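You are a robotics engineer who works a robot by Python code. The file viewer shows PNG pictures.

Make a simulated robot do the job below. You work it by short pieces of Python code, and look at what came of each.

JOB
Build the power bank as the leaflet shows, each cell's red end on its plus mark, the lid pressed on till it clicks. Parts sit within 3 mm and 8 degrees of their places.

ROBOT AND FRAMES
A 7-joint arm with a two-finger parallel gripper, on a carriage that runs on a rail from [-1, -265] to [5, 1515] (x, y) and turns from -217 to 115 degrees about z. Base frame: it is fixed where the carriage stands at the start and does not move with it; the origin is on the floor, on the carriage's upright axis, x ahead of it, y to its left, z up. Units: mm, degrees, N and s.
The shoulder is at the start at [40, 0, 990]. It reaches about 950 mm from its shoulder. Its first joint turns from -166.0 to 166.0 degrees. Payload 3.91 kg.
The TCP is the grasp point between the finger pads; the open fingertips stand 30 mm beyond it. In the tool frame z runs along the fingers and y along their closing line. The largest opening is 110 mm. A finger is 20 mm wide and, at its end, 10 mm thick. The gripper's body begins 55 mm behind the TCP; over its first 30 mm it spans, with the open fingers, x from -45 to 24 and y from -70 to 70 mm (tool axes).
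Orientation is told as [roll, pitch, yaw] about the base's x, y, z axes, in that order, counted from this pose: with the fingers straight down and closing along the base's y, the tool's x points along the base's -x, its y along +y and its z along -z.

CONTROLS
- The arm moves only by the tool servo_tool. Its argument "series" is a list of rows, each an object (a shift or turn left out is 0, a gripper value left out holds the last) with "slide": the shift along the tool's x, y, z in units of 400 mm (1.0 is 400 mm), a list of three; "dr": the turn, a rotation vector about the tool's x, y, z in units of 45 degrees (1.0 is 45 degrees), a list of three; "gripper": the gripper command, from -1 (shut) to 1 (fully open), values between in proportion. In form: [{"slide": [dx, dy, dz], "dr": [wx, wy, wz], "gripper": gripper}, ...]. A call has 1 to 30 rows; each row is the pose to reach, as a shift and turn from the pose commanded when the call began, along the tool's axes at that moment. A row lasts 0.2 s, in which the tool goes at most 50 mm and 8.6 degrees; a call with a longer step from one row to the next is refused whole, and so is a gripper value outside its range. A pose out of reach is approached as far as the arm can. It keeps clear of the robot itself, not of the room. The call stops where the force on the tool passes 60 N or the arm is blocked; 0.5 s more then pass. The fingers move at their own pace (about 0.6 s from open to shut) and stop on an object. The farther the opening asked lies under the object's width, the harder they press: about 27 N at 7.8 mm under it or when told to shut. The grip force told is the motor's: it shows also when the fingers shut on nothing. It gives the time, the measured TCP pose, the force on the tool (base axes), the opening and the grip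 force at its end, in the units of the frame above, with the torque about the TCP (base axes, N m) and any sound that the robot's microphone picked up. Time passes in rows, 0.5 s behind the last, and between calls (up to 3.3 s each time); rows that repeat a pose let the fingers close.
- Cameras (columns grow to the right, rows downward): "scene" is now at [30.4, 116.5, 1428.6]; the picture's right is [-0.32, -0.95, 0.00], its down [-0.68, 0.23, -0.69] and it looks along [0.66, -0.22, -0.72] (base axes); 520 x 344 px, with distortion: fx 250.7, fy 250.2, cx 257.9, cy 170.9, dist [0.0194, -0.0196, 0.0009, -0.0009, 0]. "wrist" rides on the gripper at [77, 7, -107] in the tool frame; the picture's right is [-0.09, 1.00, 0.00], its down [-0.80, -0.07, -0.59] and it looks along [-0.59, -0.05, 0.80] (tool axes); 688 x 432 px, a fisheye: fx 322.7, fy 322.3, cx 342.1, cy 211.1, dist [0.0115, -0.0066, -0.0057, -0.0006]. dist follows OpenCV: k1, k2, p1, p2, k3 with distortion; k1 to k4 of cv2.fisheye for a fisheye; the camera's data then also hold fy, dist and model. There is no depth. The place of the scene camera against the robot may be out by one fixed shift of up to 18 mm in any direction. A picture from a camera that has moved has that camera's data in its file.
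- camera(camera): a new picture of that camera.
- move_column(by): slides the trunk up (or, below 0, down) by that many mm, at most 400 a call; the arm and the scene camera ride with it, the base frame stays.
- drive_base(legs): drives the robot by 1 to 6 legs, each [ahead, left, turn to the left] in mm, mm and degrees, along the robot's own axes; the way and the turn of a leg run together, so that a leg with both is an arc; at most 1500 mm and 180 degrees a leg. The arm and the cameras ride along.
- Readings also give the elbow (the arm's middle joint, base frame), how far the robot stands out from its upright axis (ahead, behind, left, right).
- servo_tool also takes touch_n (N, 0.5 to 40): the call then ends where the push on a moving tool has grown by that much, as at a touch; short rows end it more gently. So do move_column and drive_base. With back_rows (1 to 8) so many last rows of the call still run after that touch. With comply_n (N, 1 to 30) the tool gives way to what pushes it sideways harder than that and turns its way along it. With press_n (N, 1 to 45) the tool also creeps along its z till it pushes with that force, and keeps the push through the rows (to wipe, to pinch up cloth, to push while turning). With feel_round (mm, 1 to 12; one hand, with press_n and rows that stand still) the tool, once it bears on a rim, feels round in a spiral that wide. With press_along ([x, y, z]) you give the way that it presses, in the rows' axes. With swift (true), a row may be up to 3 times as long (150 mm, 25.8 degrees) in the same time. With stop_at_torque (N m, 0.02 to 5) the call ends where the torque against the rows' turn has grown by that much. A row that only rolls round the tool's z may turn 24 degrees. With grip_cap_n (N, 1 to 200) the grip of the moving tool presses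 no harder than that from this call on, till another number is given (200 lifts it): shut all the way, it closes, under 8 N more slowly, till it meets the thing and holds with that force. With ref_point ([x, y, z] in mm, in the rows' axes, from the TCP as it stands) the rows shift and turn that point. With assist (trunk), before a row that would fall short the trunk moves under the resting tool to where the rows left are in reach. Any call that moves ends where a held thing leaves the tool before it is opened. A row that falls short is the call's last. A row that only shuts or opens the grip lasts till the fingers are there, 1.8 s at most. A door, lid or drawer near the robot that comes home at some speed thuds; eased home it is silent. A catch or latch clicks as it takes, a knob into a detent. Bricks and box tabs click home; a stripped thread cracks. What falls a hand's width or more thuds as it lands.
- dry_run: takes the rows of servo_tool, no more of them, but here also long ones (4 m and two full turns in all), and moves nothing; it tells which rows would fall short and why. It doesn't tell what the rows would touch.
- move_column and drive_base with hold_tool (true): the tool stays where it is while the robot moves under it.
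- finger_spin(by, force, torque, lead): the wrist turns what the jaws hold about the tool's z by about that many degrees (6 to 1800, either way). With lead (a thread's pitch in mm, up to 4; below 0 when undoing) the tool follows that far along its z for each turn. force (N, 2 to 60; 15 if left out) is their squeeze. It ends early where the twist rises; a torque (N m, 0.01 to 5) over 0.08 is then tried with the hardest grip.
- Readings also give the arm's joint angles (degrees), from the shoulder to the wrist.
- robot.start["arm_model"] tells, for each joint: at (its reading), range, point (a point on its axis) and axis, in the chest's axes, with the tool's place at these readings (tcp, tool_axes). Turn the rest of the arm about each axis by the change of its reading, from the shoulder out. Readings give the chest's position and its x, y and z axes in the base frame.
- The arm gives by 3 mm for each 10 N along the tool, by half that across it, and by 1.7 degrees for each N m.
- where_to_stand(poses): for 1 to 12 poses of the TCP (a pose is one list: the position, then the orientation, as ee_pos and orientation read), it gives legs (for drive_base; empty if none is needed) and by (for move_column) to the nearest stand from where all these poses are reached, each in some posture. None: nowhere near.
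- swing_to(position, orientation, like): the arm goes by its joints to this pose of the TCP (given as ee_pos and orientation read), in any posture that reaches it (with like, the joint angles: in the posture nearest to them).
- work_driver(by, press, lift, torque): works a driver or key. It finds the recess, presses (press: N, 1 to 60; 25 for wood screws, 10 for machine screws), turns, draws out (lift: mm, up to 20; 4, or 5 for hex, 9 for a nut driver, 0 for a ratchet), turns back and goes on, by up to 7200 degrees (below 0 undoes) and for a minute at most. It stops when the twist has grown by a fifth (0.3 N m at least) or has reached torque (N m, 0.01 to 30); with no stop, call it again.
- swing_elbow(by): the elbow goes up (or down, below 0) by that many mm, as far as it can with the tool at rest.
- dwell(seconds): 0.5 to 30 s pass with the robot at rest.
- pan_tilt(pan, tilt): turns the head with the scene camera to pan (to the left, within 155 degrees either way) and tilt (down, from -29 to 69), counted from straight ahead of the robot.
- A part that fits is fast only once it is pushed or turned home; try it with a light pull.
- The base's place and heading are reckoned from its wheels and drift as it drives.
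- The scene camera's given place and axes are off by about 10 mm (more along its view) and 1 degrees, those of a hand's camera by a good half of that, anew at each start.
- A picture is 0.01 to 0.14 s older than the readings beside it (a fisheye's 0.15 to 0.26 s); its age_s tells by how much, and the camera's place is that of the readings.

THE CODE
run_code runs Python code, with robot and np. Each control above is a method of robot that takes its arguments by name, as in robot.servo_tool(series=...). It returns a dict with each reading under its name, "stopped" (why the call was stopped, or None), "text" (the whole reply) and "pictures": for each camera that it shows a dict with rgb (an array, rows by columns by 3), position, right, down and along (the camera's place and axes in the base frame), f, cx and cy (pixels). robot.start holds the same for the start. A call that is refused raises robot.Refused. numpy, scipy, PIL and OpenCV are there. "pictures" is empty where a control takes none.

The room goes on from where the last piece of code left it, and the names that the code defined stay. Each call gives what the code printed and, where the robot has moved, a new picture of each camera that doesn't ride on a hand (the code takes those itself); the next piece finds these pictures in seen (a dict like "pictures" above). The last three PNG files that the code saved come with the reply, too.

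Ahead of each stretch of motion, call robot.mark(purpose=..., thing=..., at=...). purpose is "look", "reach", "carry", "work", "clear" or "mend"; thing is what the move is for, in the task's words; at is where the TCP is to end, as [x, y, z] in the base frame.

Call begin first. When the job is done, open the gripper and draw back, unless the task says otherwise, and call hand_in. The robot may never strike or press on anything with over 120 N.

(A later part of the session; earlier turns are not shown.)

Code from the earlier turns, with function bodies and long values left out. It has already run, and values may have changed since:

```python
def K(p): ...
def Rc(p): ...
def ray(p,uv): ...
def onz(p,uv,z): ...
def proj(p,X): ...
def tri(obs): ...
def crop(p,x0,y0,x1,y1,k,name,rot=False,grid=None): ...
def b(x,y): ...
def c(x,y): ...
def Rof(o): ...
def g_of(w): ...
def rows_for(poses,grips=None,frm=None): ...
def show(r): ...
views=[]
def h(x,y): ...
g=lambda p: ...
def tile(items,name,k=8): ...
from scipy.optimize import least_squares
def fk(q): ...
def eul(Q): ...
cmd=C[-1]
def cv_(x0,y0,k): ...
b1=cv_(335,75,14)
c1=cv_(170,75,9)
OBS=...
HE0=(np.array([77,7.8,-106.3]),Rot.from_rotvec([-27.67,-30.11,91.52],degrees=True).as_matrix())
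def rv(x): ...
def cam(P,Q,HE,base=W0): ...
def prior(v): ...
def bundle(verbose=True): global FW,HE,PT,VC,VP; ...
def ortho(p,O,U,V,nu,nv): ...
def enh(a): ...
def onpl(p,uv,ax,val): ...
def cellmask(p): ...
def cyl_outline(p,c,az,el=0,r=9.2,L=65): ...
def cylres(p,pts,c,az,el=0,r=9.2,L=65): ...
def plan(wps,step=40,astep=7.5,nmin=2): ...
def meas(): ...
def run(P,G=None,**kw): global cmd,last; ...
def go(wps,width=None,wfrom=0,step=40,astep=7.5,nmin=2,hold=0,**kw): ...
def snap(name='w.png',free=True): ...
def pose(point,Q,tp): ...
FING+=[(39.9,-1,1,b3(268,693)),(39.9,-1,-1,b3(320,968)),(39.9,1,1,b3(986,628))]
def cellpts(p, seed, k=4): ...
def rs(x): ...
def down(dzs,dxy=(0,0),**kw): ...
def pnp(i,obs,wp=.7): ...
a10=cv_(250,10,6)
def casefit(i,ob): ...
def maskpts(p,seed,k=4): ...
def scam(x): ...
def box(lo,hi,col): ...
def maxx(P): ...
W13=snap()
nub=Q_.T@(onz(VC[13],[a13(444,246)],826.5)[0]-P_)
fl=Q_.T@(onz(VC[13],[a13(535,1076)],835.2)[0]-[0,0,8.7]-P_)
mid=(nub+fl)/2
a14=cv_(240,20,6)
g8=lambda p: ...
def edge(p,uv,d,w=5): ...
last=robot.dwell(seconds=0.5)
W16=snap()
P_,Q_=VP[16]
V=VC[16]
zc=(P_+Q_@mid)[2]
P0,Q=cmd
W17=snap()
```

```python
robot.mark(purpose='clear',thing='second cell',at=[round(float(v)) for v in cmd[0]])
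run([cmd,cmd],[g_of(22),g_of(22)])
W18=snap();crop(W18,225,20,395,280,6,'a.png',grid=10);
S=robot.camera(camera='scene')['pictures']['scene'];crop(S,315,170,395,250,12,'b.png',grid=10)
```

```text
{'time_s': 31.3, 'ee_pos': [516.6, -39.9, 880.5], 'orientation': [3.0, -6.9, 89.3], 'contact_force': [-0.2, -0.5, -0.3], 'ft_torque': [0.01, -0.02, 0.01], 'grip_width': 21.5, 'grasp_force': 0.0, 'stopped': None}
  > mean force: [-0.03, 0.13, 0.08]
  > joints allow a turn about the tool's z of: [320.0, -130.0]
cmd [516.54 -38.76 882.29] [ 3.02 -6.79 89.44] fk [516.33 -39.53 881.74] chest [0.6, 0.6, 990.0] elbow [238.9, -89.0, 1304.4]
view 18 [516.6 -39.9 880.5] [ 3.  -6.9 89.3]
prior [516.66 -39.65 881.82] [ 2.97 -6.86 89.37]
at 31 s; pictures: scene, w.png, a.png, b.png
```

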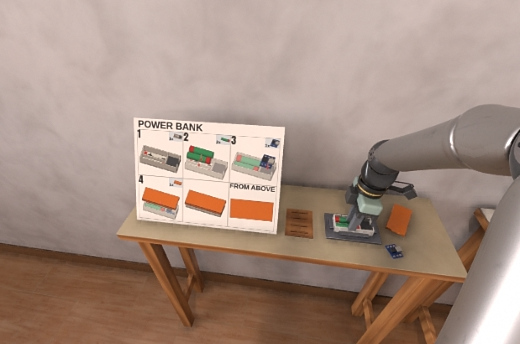

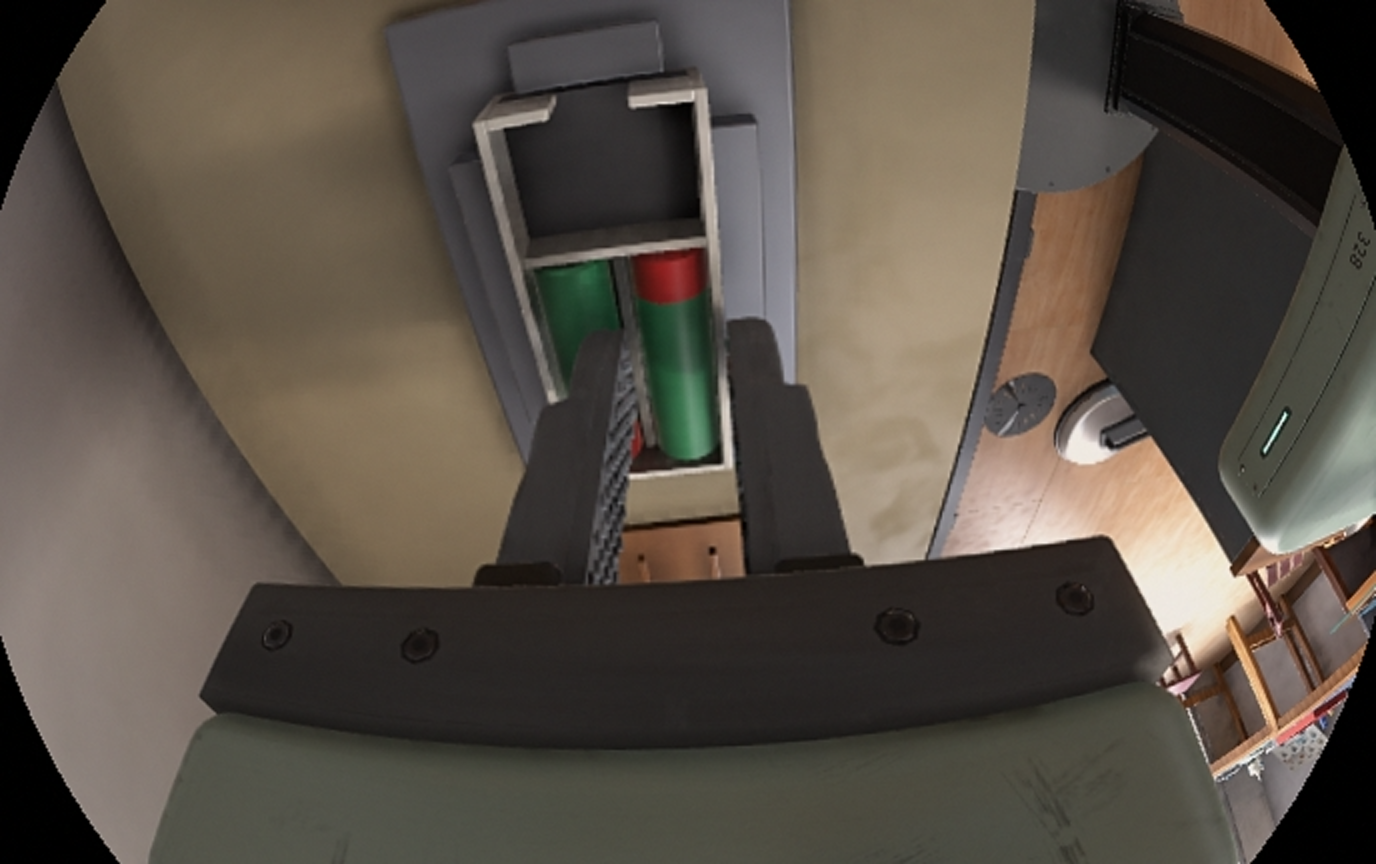

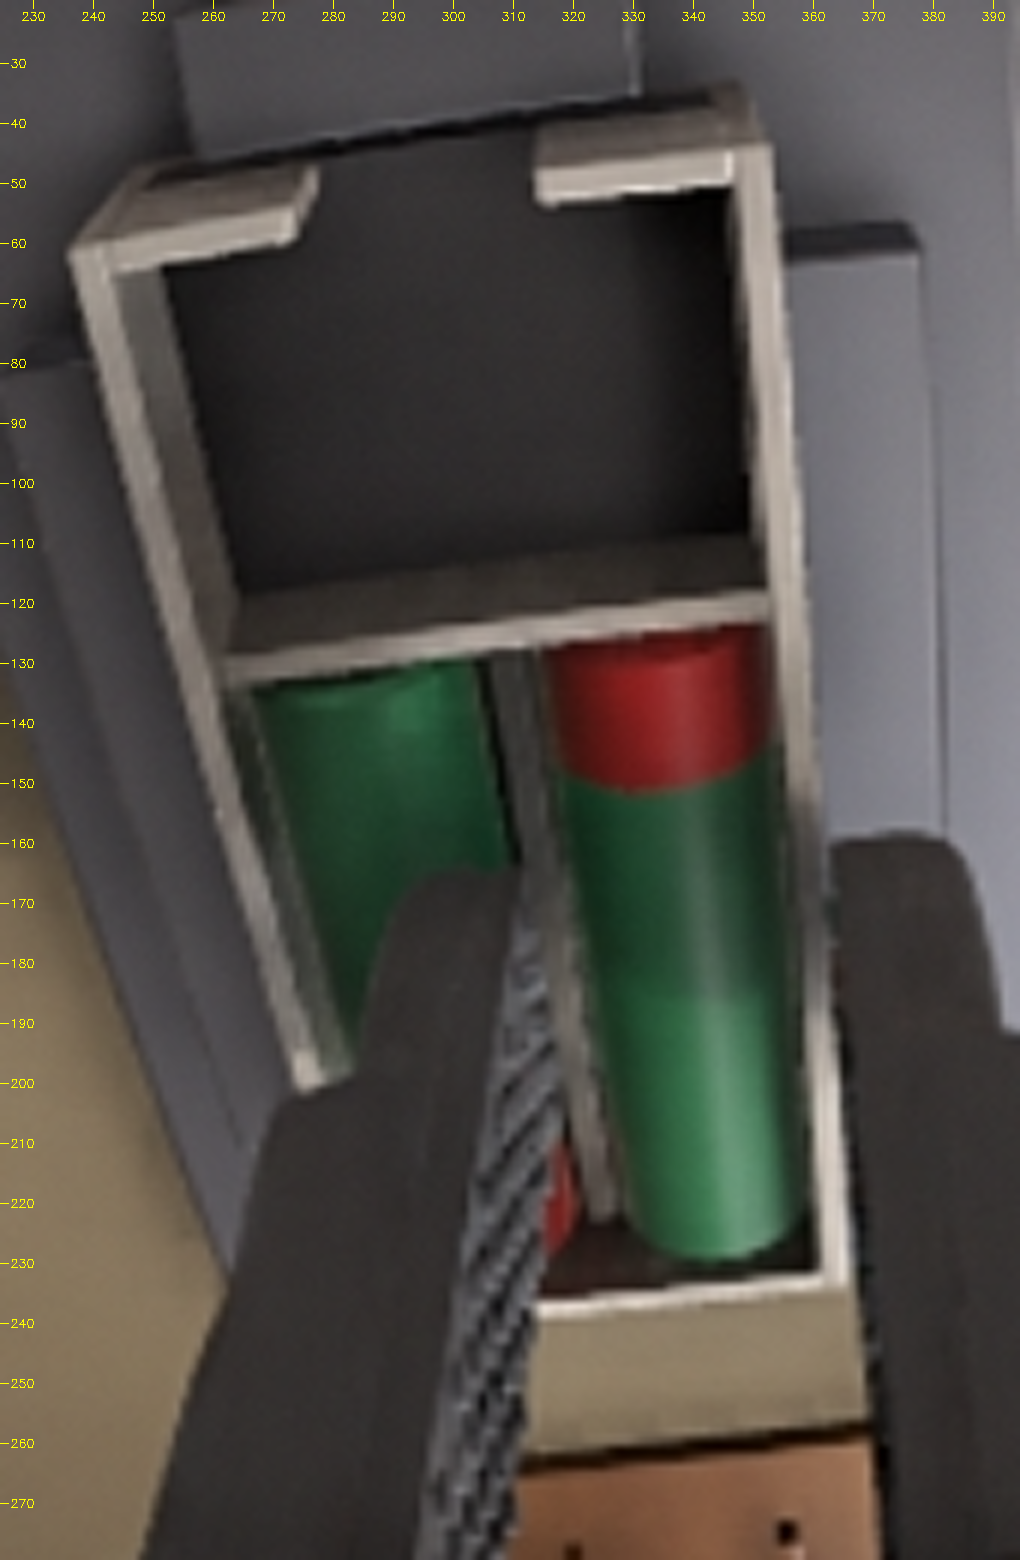

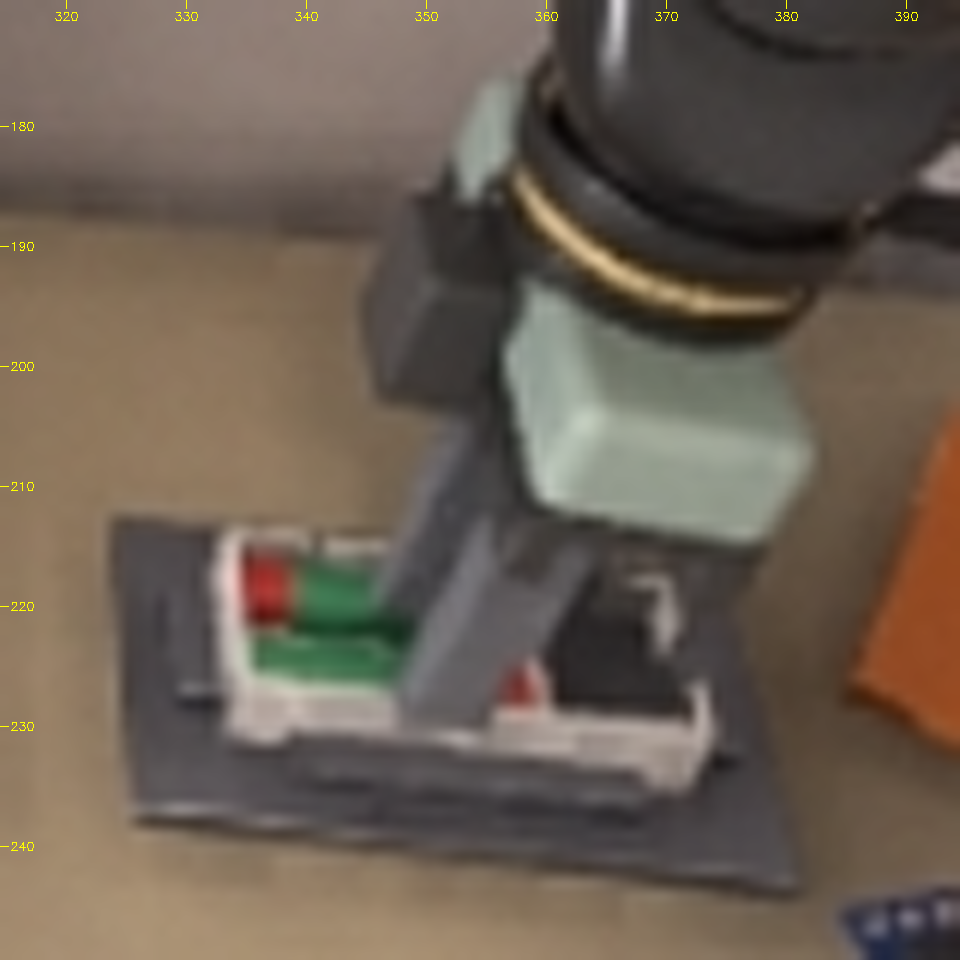

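```python
t12=cv_(0,50,11);t12b=cv_(60-70,50,11);l12=cv_(55,130,8)
def pnp(i,obs,wp=.7,wr=(.15,.15,.15)):
    P0,Q0=prior(views[i])
    f=lambda x:np.r_[x[:3]/wp,x[3:]/np.array(wr),((proj(cam(P0+x[:3],rv(x[3:])@Q0,HE),[PT[n] for n in obs])-list(obs.values()))/.5).ravel()]
    o=least_squares(f,np.zeros(6));VP[i]=(P0+o.x[:3],rv(o.x[3:])@Q0);VC[i]=cam(*VP[i],HE,views[i]);print('pnp',VP[i][0],eul(VP[i][1]),o.fun[6:]*.5)
pnp(12,{'case_nr':t12b(835,168),'case_fr':h(271,235),'notch_n':t12b(1087,302),'notch_f':t12b(1357,508),'brd_fl':t12(570,215)},wr=(.15,.15,1.5))
B={}
for n,u1,u12 in [('b_fl',(470,852),(570,215)),('b_fr',(155,510),(560,712)),('b_nr',(655,108),(133,575)),('s_fr',(299,393),(331,772)),('s_fl',(457,567),(331,543)),('s_nl',(632,428),(186,500)),('s_nr',(473,246),(188,720)),('i_fl',(620,718),(300,298)),('i_fr',(512,585),(300,493)),('g1',(480,738),(480,310)),('g2',(385,636),(476,460)),('g3',(290,532),(474,603))]:
    B[n],e=tri([(VC[1],b1(*u1)),(VC[12],t12(*u12))]);print(n,B[n],np.round(e,2))
print(onz(VC[1],[b1(655,108),b1(958,472),b1(470,852),b1(155,510)],819.5))
for n,u1,u12 in [('l_nl',(1168,652),(418,152)),('l_nr',(1194,161),(63,370)),('l_fr',(84,136),(786,1172)),('l_fl',(132,592),(1162,1077))]:
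    B[n],e=tri([(VC[1],c1(*u1)),(VC[12],l12(*u12))]);print(n,B[n],np.round(e,2))
crop(W13,25,155,105,225,14,'a.png',grid=10)
```

```text
pnp [636.69 -58.69 884.3 ] [  5.09  -6.84 -37.  ] [ 0.61 -0.67  0.02 -0.13  0.19  0.48 -0.92  0.13  0.02  0.27]
b_fl [ 480.81 -129.41  821.93] [0.04 0.04]
b_fr [ 491.68 -157.77  822.08] [0.11 0.11]
b_nr [ 454.86 -171.68  822.17] [0.25 0.25]
s_fr [ 480.45 -164.44  830.48] [0.2 0.2]
s_fl [ 475.43 -150.87  829.9 ] [0.34 0.34]
s_nl [ 462.88 -155.74  829.79] [0.33 0.33]
s_nr [ 467.83 -169.37  830.09] [0. 0.]
i_fl [ 468.68 -138.25  830.39] [0.25 0.25]
i_fr [ 472.56 -148.86  830.55] [0.21 0.21]
g1 [ 477.66 -137.12  823.3 ] [0.06 0.06]
g2 [ 480.96 -145.56  823.41] [0.1 0.1]
g3 [ 484.11 -153.96  823.51] [0.15 0.15]
[[ 455.01 -171.1   819.5 ]
 [ 444.25 -142.96  819.5 ]
 [ 481.01 -128.41  819.5 ]
 [ 491.86 -156.91  819.5 ]]
l_nl [ 540.19 -143.99  830.84] [0.45 0.45]
l_nr [ 518.16 -188.3   830.68] [0.51 0.51]
l_fr [ 615.67 -236.38  830.79] [0.25 0.25]
l_fl [ 637.72 -192.53  830.33] [0. 0.]
at 31 s; pictures: a.png
```

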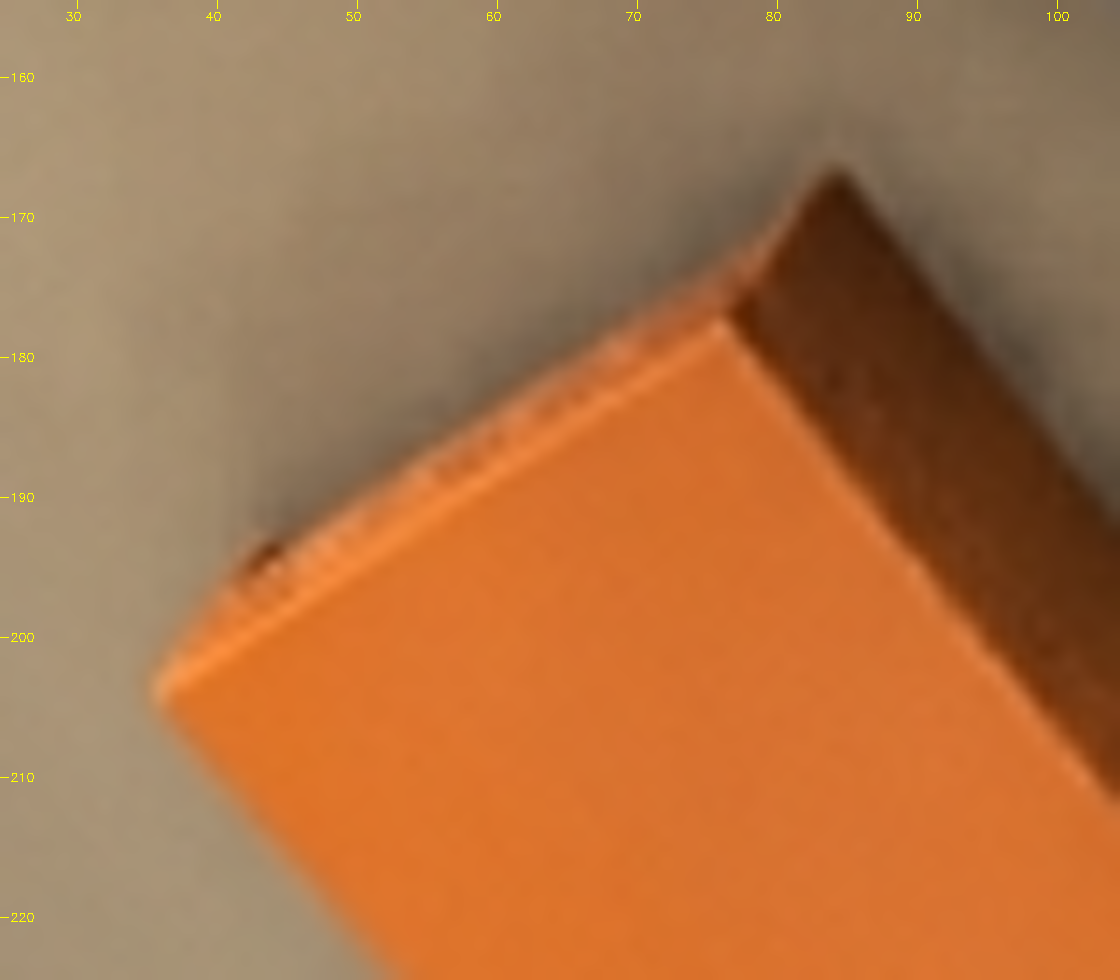

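```python
Q5=Rof([0,0,110.8]);BC=np.array([467.8,-150.5,821])
g3=pose(BC,Q5,[-2.5,0,32.5]);pre3=pose(BC,Q5,[-2.5,0,55])
robot.mark(purpose='reach',thing='board',at=[round(float(v)) for v in g3[:3]])
go([list(cmd[0]+[-2,-8,13])+list(eul(cmd[1])+[-.3,.5,1]),[482,-122,894,.5,-1,106],pre3],width=28,wfrom=2,step=25,hold=1)
W19=snap();crop(W19,260,80,420,230,8,'a.png',grid=10)
```

```text
{'time_s': 33.3, 'ee_pos': [469.3, -153.8, 875.2], 'orientation': [-0.1, -0.3, 110.9], 'contact_force': [0.2, -0.1, -0.7], 'ft_torque': [0.01, 0.01, -0.01], 'grip_width': 27.5, 'grasp_force': 0.0, 'stopped': None}
  > joints allow a turn about the tool's z of: [360.0, -90.0]
cmd [ 468.69 -152.84  876.  ] [  0.    0.  110.8] fk [ 470.17 -153.53  875.79] chest [0.6, 0.6, 990.0] elbow [197.8, -118.3, 1315.5]
view 19 [ 469.3 -153.8  875.2] [ -0.1  -0.3 110.9]
prior [ 469.91 -153.64  875.74] [ -0.11  -0.2  110.83]
at 33 s; pictures: scene, w.png, a.png
```

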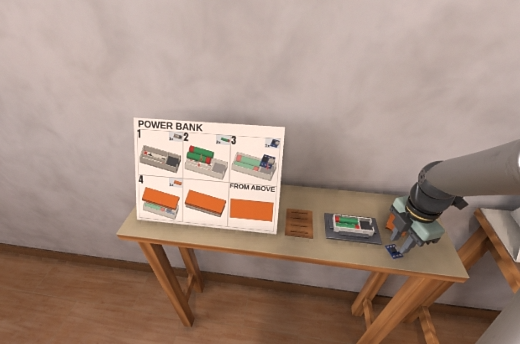

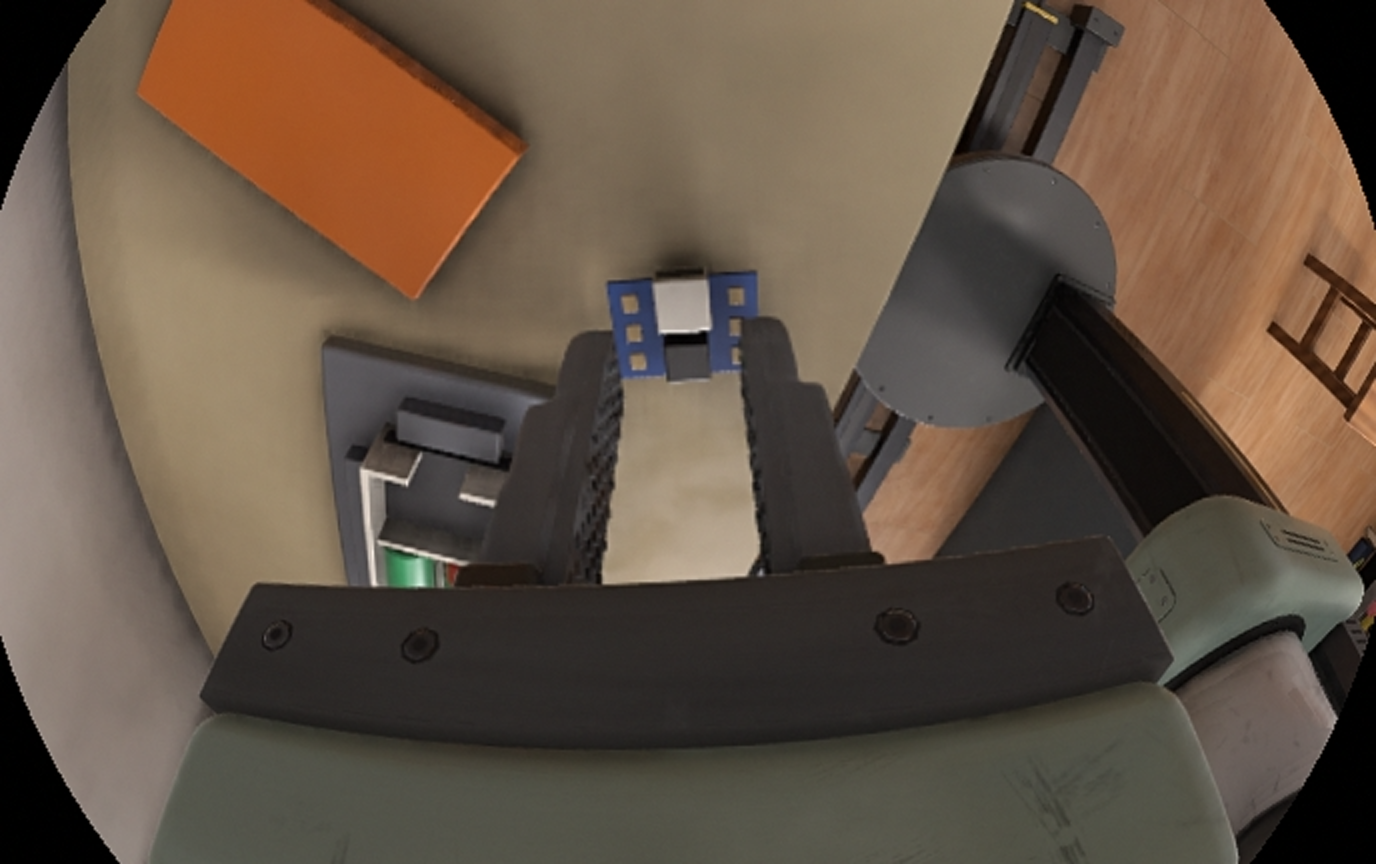

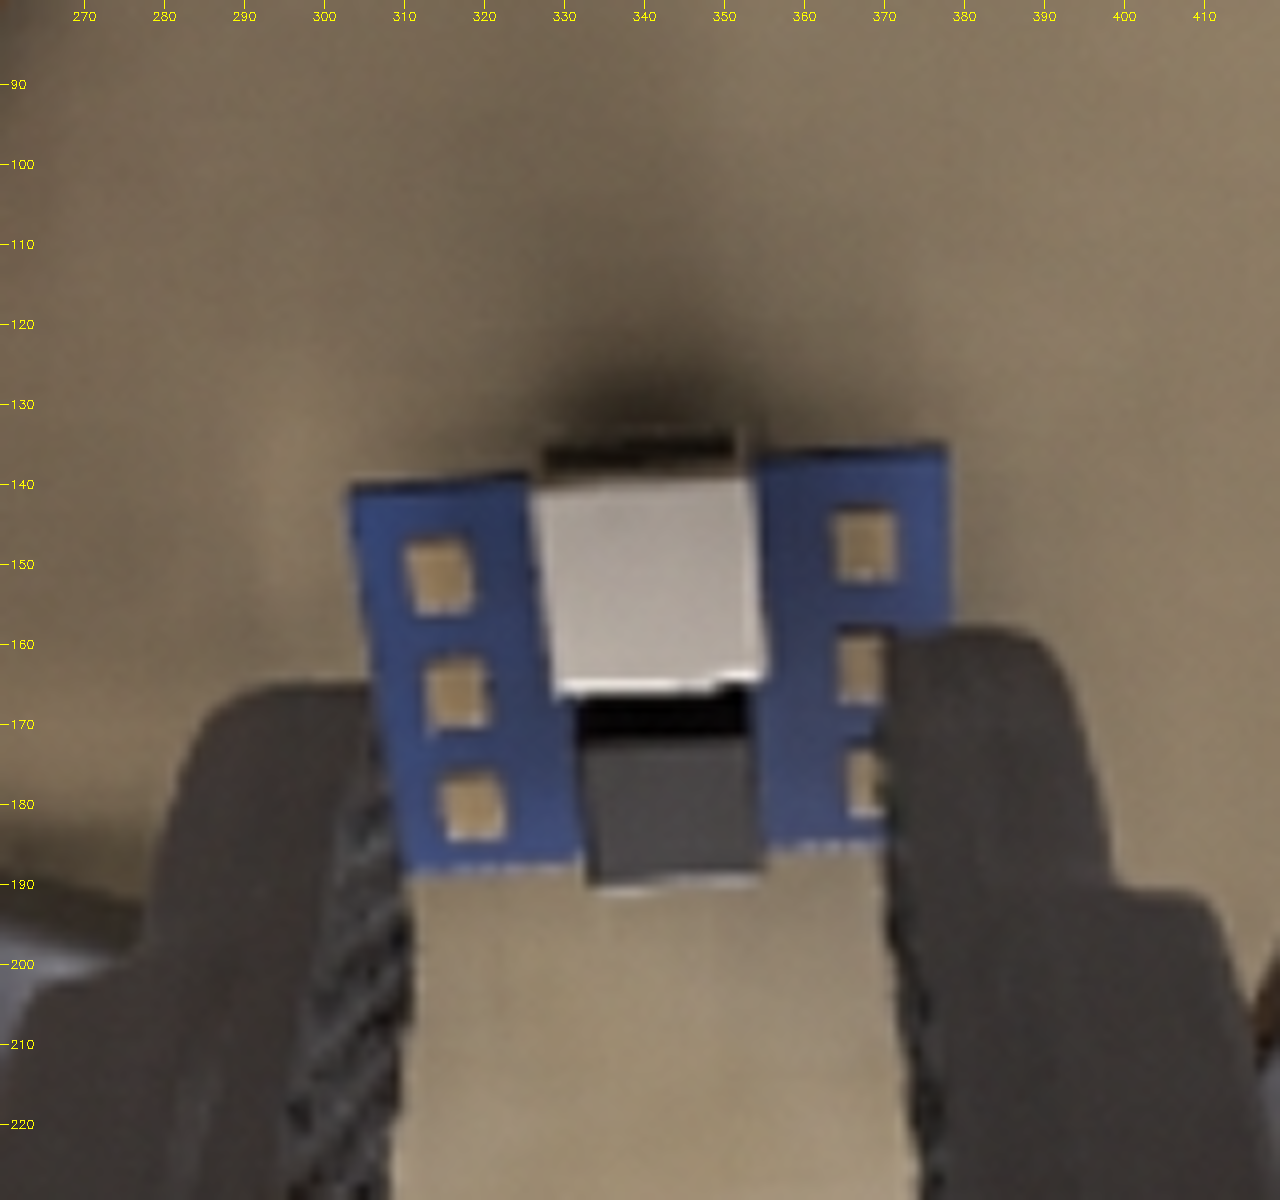

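```python
a19=cv_(260,80,8)
for n in('lid_fl','lid_fr','lid_nr','brd_fl'): pass
OBS['lid_fl'].update({12:l12(1162,1077),19:h(137,94)});OBS['lid_fr'].update({12:l12(786,1172)});OBS['lid_nr'].update({12:l12(63,370),19:h(520,155)})
OBS['lid_nl']={1:c1(1162,652),12:l12(418,152),19:h(415,299)}
OBS['brd_fl'].update({12:t12(570,215),19:a19(402,876)})
OBS['brd_fr']={1:b1(155,510),12:t12(560,712),19:a19(346,494)};OBS['brd_nr']={1:b1(655,112),12:t12(133,575),19:a19(949,451)}
for n,u1,u12,u19 in [('s_fr',(299,393),(331,772),(530,489)),('s_fl',(457,567),(331,543),(555,700)),('s_nl',(632,428),(186,500),(769,684)),('s_nr',(473,246),(188,720),(752,476)),('g1',(480,738),(480,310),(474,809)),('g2',(385,636),(476,460),(457,694)),('g3',(290,532),(474,603),(440,578))]:
    OBS[n]={1:b1(*u1),12:t12(*u12),19:a19(*u19)}
OBS['case2_nr']={11:a10(809,210),12:t12b(835,168),16:a14(697,112)};OBS['case2_fr']={11:a10(165,264),12:h(271,235),16:a14(29,207),19:h(360,470)}
OBS['blk_r1'].update({11:a10(283,80),16:h(523,38),19:h(397,409)});OBS['blk_r2'].update({11:a10(703,36),16:h(666,16),19:h(502,430)})
OBS['blk_n1'].update({11:a10(960,343),16:a14(839,218)});OBS['plate_fr'].update({19:h(322,345)})
LAG={1:(1.2,1.),12:(.7,1.5),2:(.9,.3),3:(1.,.12)}
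def bundle(verbose=True):
    global HE,PT,VP,VC,FW
    names=list(OBS);vs=sorted({i for o in OBS.values() for i in o});pr={i:prior(views[i]) for i in vs}
    X0=np.array([tri([(VC[i],u) for i,u in OBS[n].items()])[0] for n in names])
    def un(x):
        he=(HE0[0]+x[:3],rv(x[3:6])@HE0[1]);fw=x[6:9]
        vp={i:(pr[i][0]+x[9+6*j:12+6*j],rv(x[12+6*j:15+6*j])@pr[i][1]) for j,i in enumerate(vs)}
        return he,fw,vp,x[9+6*len(vs):].reshape(-1,3)
    def res(x):
        he,fw,vp,X=un(x);r=[x[:3]/4,x[3:6]/.6,[fw[0]/2,fw[1]/.5,fw[2]/.5]]
        for j,i in enumerate(vs):
            a,b_=LAG.get(i,(.6,.12));r+=[x[9+6*j:12+6*j]/a,x[12+6*j:15+6*j]/np.array([.12,.12,b_])]
        ct=cam(np.zeros(3),np.eye(3),he)
        r.append(((proj(ct,[[sx*(10+fw[0]),sy*(w/2+fw[1]),30+fw[2]] for w,sy,sx,u in FING])-[f[3] for f in FING])/.5).ravel())
        for i in vs:
            idx=[k for k,n in enumerate(names) if i in OBS[n]]
            r.append(((proj(cam(*vp[i],he),X[idx])-[OBS[names[k]][i] for k in idx])/.4).ravel())
        return np.concatenate(r)
    o=least_squares(res,np.r_[np.zeros(9+6*len(vs)),X0.ravel()],loss='soft_l1',f_scale=2)
    HE,FW,vp,X=un(o.x);VP.update(vp);PT=dict(zip(names,X));VC={i:cam(*VP[i],HE,views[i]) for i in VP}
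    sd=np.sqrt(np.diag(np.linalg.inv(o.jac.T@o.jac)))
    print('he',o.x[:9],'sd',sd[:9],'cost',o.cost);print(vs);print(o.x[9:9+6*len(vs)].reshape(-1,6))
    for k,n in enumerate(names): print(n,X[k],[round(float(np.linalg.norm(proj(VC[i],X[k])[0]-u)),1) for i,u in OBS[n].items()])
bundle();CT=cam(np.zeros(3),np.eye(3),HE)
P_,Q_=VP[19]
for n in('brd_fl','brd_fr','brd_nr','s_fr','s_fl','s_nl','s_nr','g2'): print(n,Q_.T@(PT[n]-P_))
```

```text
he [ 0.27  1.15  5.57  0.24  0.19  0.34 -0.37  0.66 -0.09] sd [0.39 0.34 0.7  0.11 0.11 0.09 0.1  0.17 0.5 ] cost 66.05654249085643
[0, 1, 2, 3, 4, 5, 11, 12, 16, 19]
[[ 0.42  0.07  0.06 -0.05 -0.07 -0.05]
 [-0.76 -1.03  0.53  0.05  0.11 -0.3 ]
 [ 0.01 -0.74  0.61 -0.08 -0.    0.09]
 [-0.66 -0.86  0.47 -0.02  0.01 -0.  ]
 [ 0.36  0.59  0.06 -0.02 -0.01 -0.06]
 [ 0.55  0.88 -0.3   0.1  -0.02 -0.06]
 [-0.42 -0.06  0.09  0.01  0.01 -0.  ]
 [-0.62 -0.4  -0.17  0.01 -0.    0.65]
 [ 0.2   0.2  -0.09 -0.01 -0.02  0.01]
 [-0.22 -0.35 -0.26  0.   -0.05  0.12]]
case_fl [550.01   6.34 848.57] [0.8, 0.2, 0.4, 0.1, 0.2]
case_nl [504.03   6.28 848.48] [0.3, 0.2, 0.2, 0.2, 0.4, 0.3]
case_fr [549.68 -99.04 848.48] [0.3, 0.2, 0.1]
case_nr [503.8  -98.91 848.52] [0.6, 0.2, 0.1]
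notch_f [534.6  -96.53 849.55] [0.4, 0.1, 0.2]
notch_n [519.14 -96.43 849.38] [0.1, 0.1, 0.1]
plus_f [538.   -14.87 829.56] [0.2, 0.1, 0.1]
plus_n [516.24 -43.35 829.52] [0.1, 0.2, 0.1]
minus_n [516.37  -6.23 830.02] [0.1, 0.2, 0.1]
red_f [538.1   -3.39 832.47] [0.3, 0.1, 0.2]
plate_nl [483.06  28.44 826.2 ] [0.4, 0.2, 0.4, 0.1, 0.4, 0.2]
plate_fl [571.43  28.05 826.41] [0.9, 0.7, 0.4, 0.3]
plate_nr [ 482.22 -120.36  824.83] [0.1, 0.1]
plate_fr [ 571.03 -120.73  825.77] [0.3, 0.3, 0.4]
blk_n1 [492.18 -85.65 833.88] [0.1, 0.3, 0.4, 0.5, 0.3]
blk_n2 [492.92  -8.33 837.66] [0.7, 0.7, 0.4, 0.1]
blk_r1 [ 542.5  -110.6   834.05] [0.2, 0.4, 0.2, 0.2, 0.5]
blk_r2 [ 510.84 -110.45  832.75] [0.7, 0.6, 0.7, 0.4, 0.5]
lid_fl [ 637.38 -193.22  829.41] [0.3, 0.5, 0.1, 0.3]
lid_fr [ 615.17 -237.5   829.6 ] [0.5, 0.1, 0.2]
lid_nr [ 517.61 -188.69  829.46] [0.6, 0.6, 0.3, 0.2]
wood_nr [477.5   64.54 821.78] [0.6, 0.8, 0.3, 0.4, 0.3, 0.1]
wood_fr [577.3   64.85 821.33] [0.5, 0.4, 0.4, 0.0]
brd_fl [ 480.73 -129.07  820.89] [0.3, 0.5, 0.7, 0.3]
tab_fr [ 682.01 -315.6   821.36] [0.1, 0.0]
div_end [527.13   3.84 838.78] [0.4, 0.1, 0.3, 0.2]
cross_n [506.71 -62.23 844.93] [0.3, 0.2]
lid_nl [ 540.11 -144.68  829.36] [0.7, 0.1, 0.4]
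brd_fr [ 491.04 -157.49  821.19] [0.2, 0.2, 0.2]
brd_nr [ 454.06 -171.08  821.3 ] [0.5, 0.2, 0.2]
s_fr [ 479.82 -164.4   829.3 ] [0.3, 0.0, 0.2]
s_fl [ 474.77 -150.45  829.15] [0.2, 0.6, 0.3]
s_nl [ 461.92 -155.32  829.1 ] [0.1, 0.8, 0.5]
s_nr [ 467.   -169.03  829.14] [0.3, 0.1, 0.2]
g1 [ 477.21 -136.73  822.31] [0.2, 0.3, 0.1]
g2 [ 480.45 -145.27  822.32] [0.2, 0.3, 0.1]
g3 [ 483.57 -153.66  822.5 ] [0.3, 0.4, 0.1]
case2_nr [503.6  -98.72 850.02] [0.2, 0.1, 0.2]
case2_fr [548.96 -98.92 850.  ] [0.0, 0.2, 0.3, 0.6]
brd_fl [-19.14 -19.08  54.7 ]
brd_fr [ 11.09 -18.55  54.31]
brd_nr [10.55 20.85 54.09]
s_fr [13.5  -5.62 46.15]
s_fl [-1.33 -5.89 46.35]
s_nl [-1.38  7.85 46.36]
s_nr [13.24  8.01 46.27]
g2 [ -4.11 -13.02  53.21]
at 33 s; pictures: none, as the robot has not moved
```

```python
P0,Q=cmd
Qn=Q@rv([0,0,.9]);tgt=list(P0+Q@[-1.5,1.0,21.6])+list(eul(Qn))
P=plan([tgt],step=10);G=[g_of(22)]*len(P)
P+=[P[-1]]*2;G+=[g_of(22),-1]
run(P,G)
W20=snap();crop(W20,260,100,420,250,8,'a.png',grid=10)
```

```text
{'time_s': 34.9, 'ee_pos': [469.3, -152.7, 854.1], 'orientation': [0.0, 0.1, 110.1], 'contact_force': [0.3, 0.8, -0.1], 'ft_torque': [0.02, 0.03, -0.03], 'grip_width': 12.9, 'grasp_force': 27.4, 'stopped': None}
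  > mean force: [0.07, 0.0, -0.06]
  > joints allow a turn about the tool's z of: [350.0, -100.0]
cmd [ 467.22 -151.79  854.4 ] [  0.    0.  109.9] fk [ 468.66 -152.47  853.91] chest [0.6, 0.6, 990.0] elbow [208.9, -120.2, 1311.7]
view 20 [ 469.3 -152.7  854.1] [  0.    0.1 110.1]
prior [ 468.72 -152.66  854.17] [ -0.03   0.06 110.04]
at 35 s; pictures: scene, w.png, a.png
```

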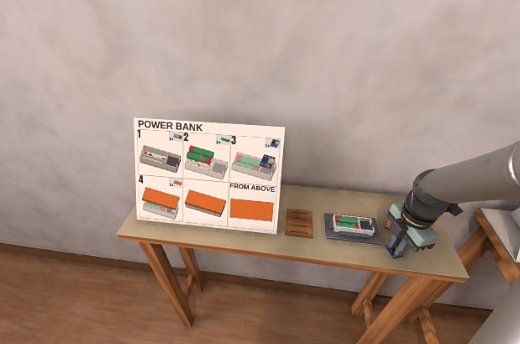

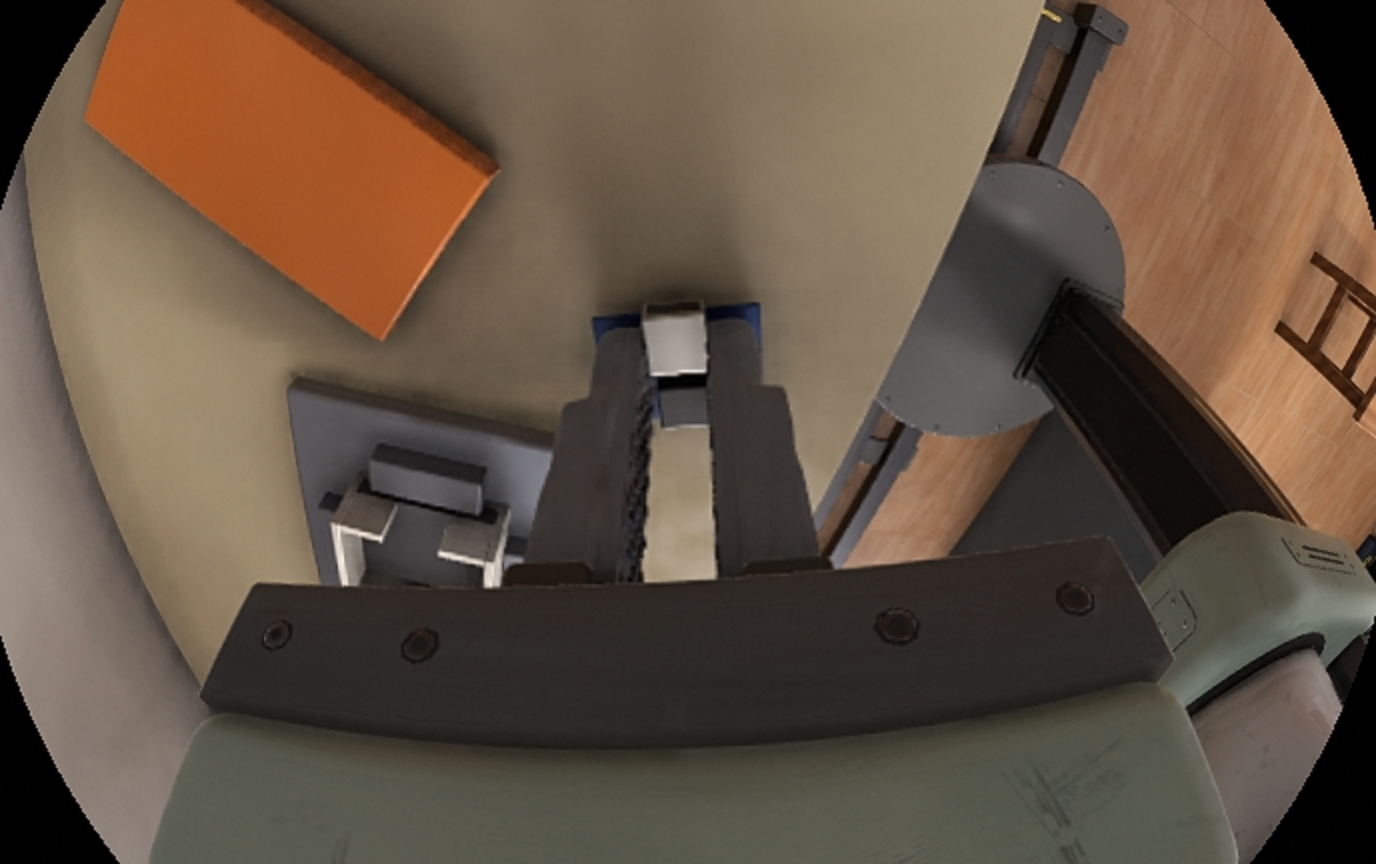

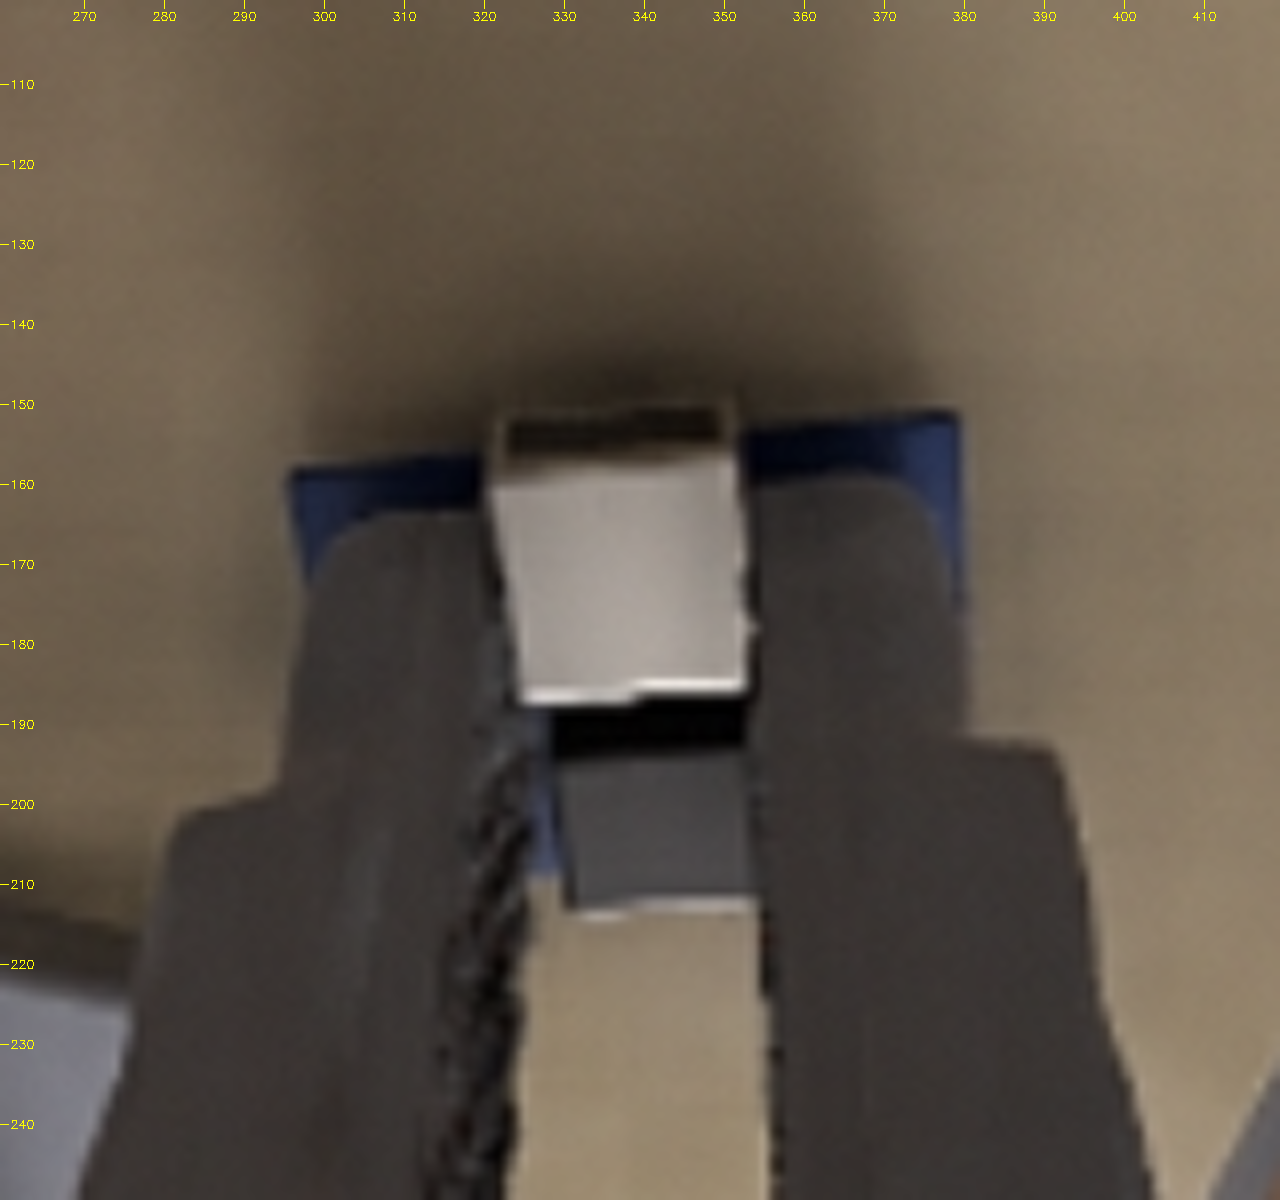

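```python
a20=cv_(260,100,8)
bf=onpl(CT,[a20(285,481),a20(962,421),a20(540,878)],2,32.8);print(bf,onpl(CT,[a20(489,485),a20(738,457),a20(521,706),a20(748,692)],2,24.7))
bmid=np.array([(bf[0,0]+bf[1,0])/4+bf[2,0]/2,(bf[0,1]+bf[1,1])/2,32.8]);print(bmid)
Q6=Rof([0,0,89.8]);off=np.array([-.7,.7,0])
w3=pose(np.array([526.3,-81.1,855.5])+off,Q6,bmid)
robot.mark(purpose='carry',thing='board',at=[round(float(v)) for v in np.array(w3[:3])-[0,0,17]])
go([list(cmd[0]+[5,6,26])+[0,0,108],[505,-107,893,0,0,95],w3],step=22,hold=1)
W21=snap();crop(W21,260,100,420,290,7,'a.png',grid=10)
```

```text
[[ 11.27 -19.7   32.8 ]
 [ 11.46  19.66  32.8 ]
 [-18.54  -8.28  32.8 ]] [[13.86 -6.84 24.7 ]
 [14.29  6.8  24.7 ]
 [-0.49 -6.85 24.7 ]
 [-0.75  6.19 24.7 ]]
[-3.59 -0.02 32.8 ]
{'time_s': 36.8, 'ee_pos': [525.7, -83.9, 887.5], 'orientation': [0.3, -0.1, 90.0], 'contact_force': [-0.4, -0.2, 0.9], 'ft_torque': [0.02, -0.02, -0.03], 'grip_width': 12.9, 'grasp_force': 26.7, 'stopped': None}
  > joints allow a turn about the tool's z of: [320.0, -120.0]
cmd [525.57 -83.99 888.3 ] [ 0.   0.  89.8] fk [526.01 -85.58 886.75] chest [0.6, 0.6, 990.0] elbow [234.9, -85.1, 1303.6]
view 21 [525.7 -83.9 887.5] [ 0.3 -0.1 90. ]
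prior [525.85 -84.58 887.57] [ 0.16 -0.04 89.91]
at 37 s; pictures: scene, w.png, a.png
```

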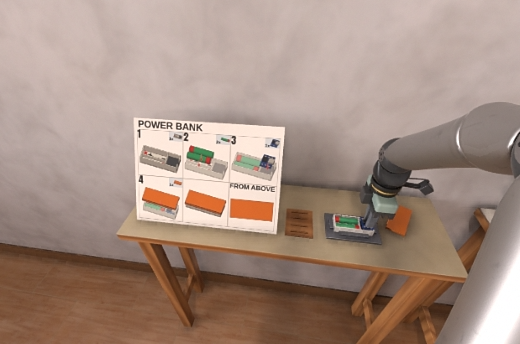

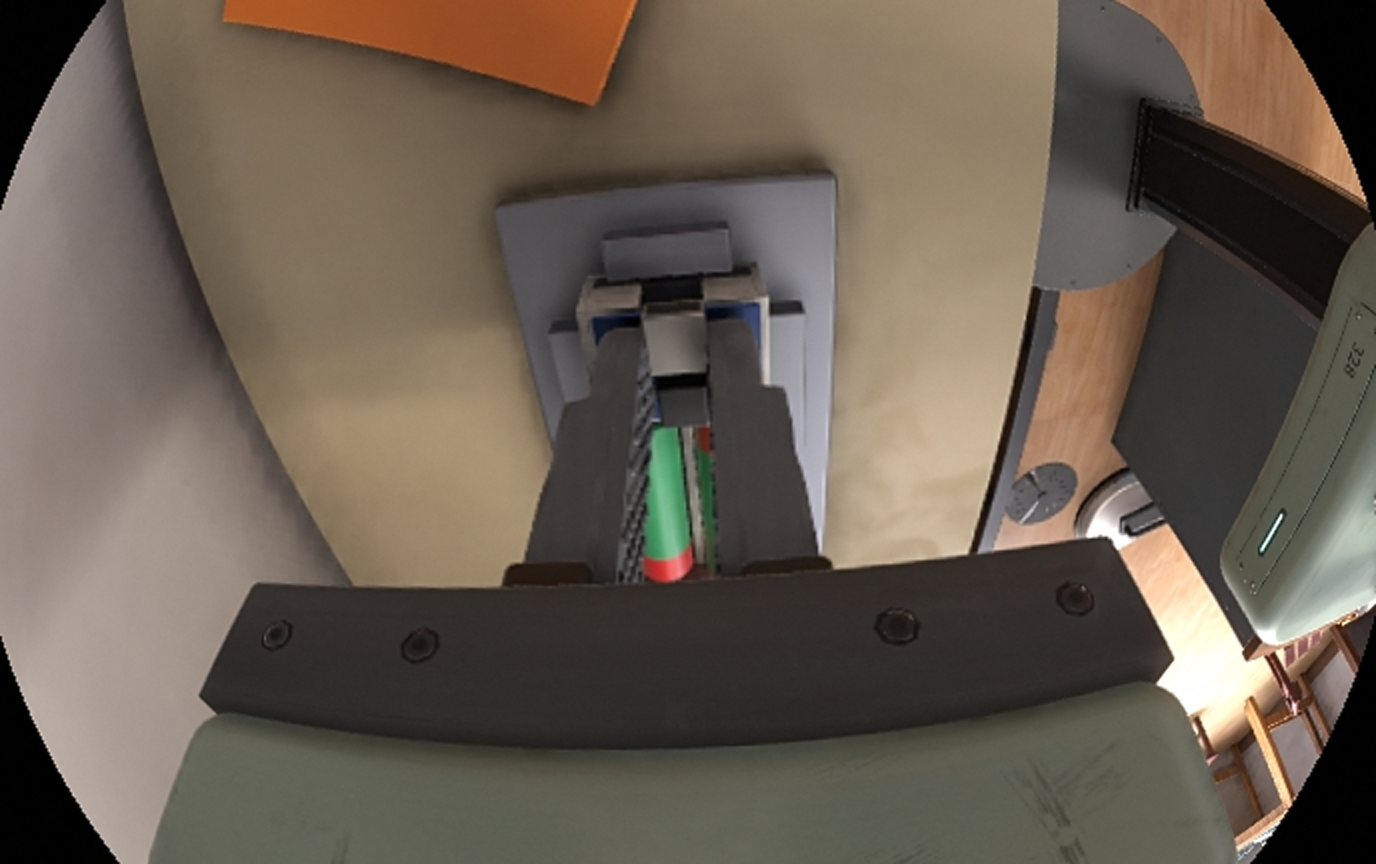

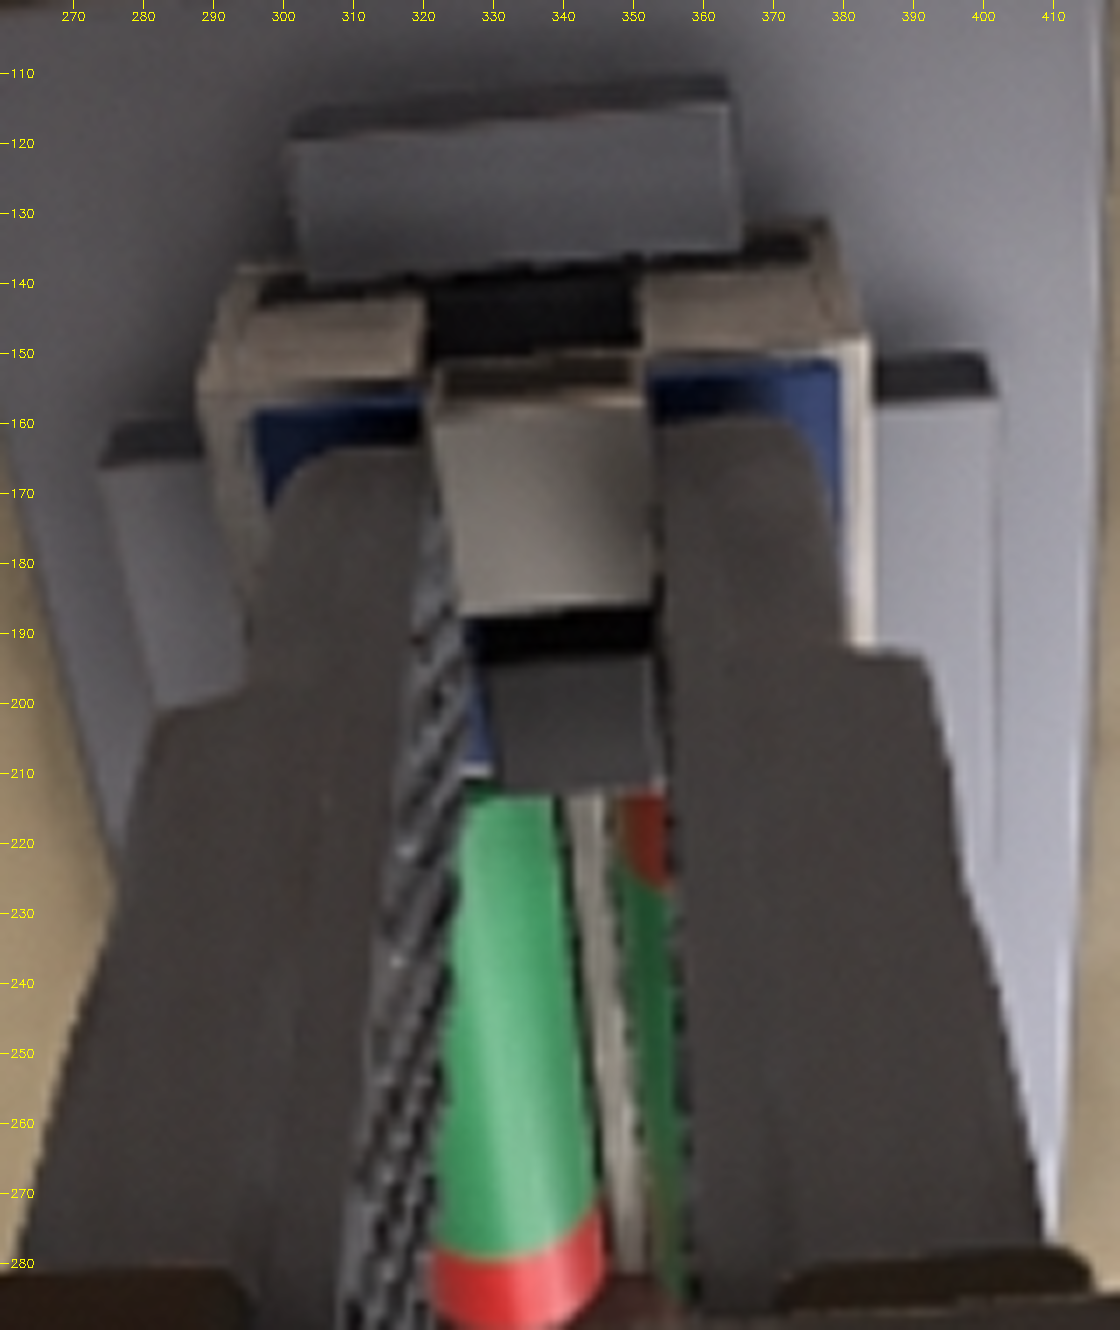

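```python
a21=cv_(260,100,7);P_,Q_=VP[21];V=VC[21]
for zr in(849.0,849.7): print(zr,'corners',onz(V,[a21(195,387),a21(873,338),a21(874,640)],zr),'notch',onz(V,[a21(421,379),a21(646,350)],zr))
print('board',bf@Q_.T+P_)
print('cross back edge',onz(V,[a21(476,779)],847.2))
print('blk',onz(V,[a21(290,143),a21(733,100),a21(999,395)],833.6),PT['blk_r1'],PT['blk_r2'],PT['blk_n1'])
print('lid',onz(V,[h(595,107),h(222,22)],829.4),PT['lid_nl'],PT['lid_fl'])
print(tri([(VC[21],a21(873,338)),(VC[16],a14(697,112)),(VC[11],a10(809,210)),(VC[20],h(501,565))]))
a=W21['rgb'].astype(float);a=np.clip((a/255)**.7*300,0,255).astype(np.uint8);crop(a,280,125,395,180,13,'a.png',grid=10)
```

```text
849.0 corners [[549.99 -96.08 849.  ]
 [503.38 -95.26 849.  ]
 [503.98 -70.7  849.  ]] notch [[534.33 -94.96 849.  ]
 [518.85 -95.66 849.  ]]
849.7 corners [[549.83 -96.41 849.7 ]
 [503.45 -95.59 849.7 ]
 [504.04 -71.16 849.7 ]] notch [[534.25 -95.3  849.7 ]
 [518.84 -95.99 849.7 ]]
board [[545.44 -95.86 854.71]
 [506.09 -95.99 854.82]
 [534.07 -66.03 854.76]]
cross back edge [[534.89 -59.55 847.2 ]]
blk [[ 543.24 -107.65  833.6 ]
 [ 511.22 -107.73  833.6 ]
 [ 492.24  -82.3   833.6 ]] [ 542.5  -110.6   834.05] [ 510.84 -110.45  832.75] [492.18 -85.65 833.88]
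lid [[ 540.8  -141.38  829.4 ]
 [ 639.36 -190.77  829.4 ]] [ 540.11 -144.68  829.36] [ 637.38 -193.22  829.41]
(array([503.07, -97.95, 850.23]), [1.9653624228437316, 0.9630329240861929, 0.911346420270083, 1.6152994517177088])
at 37 s; pictures: a.png
```

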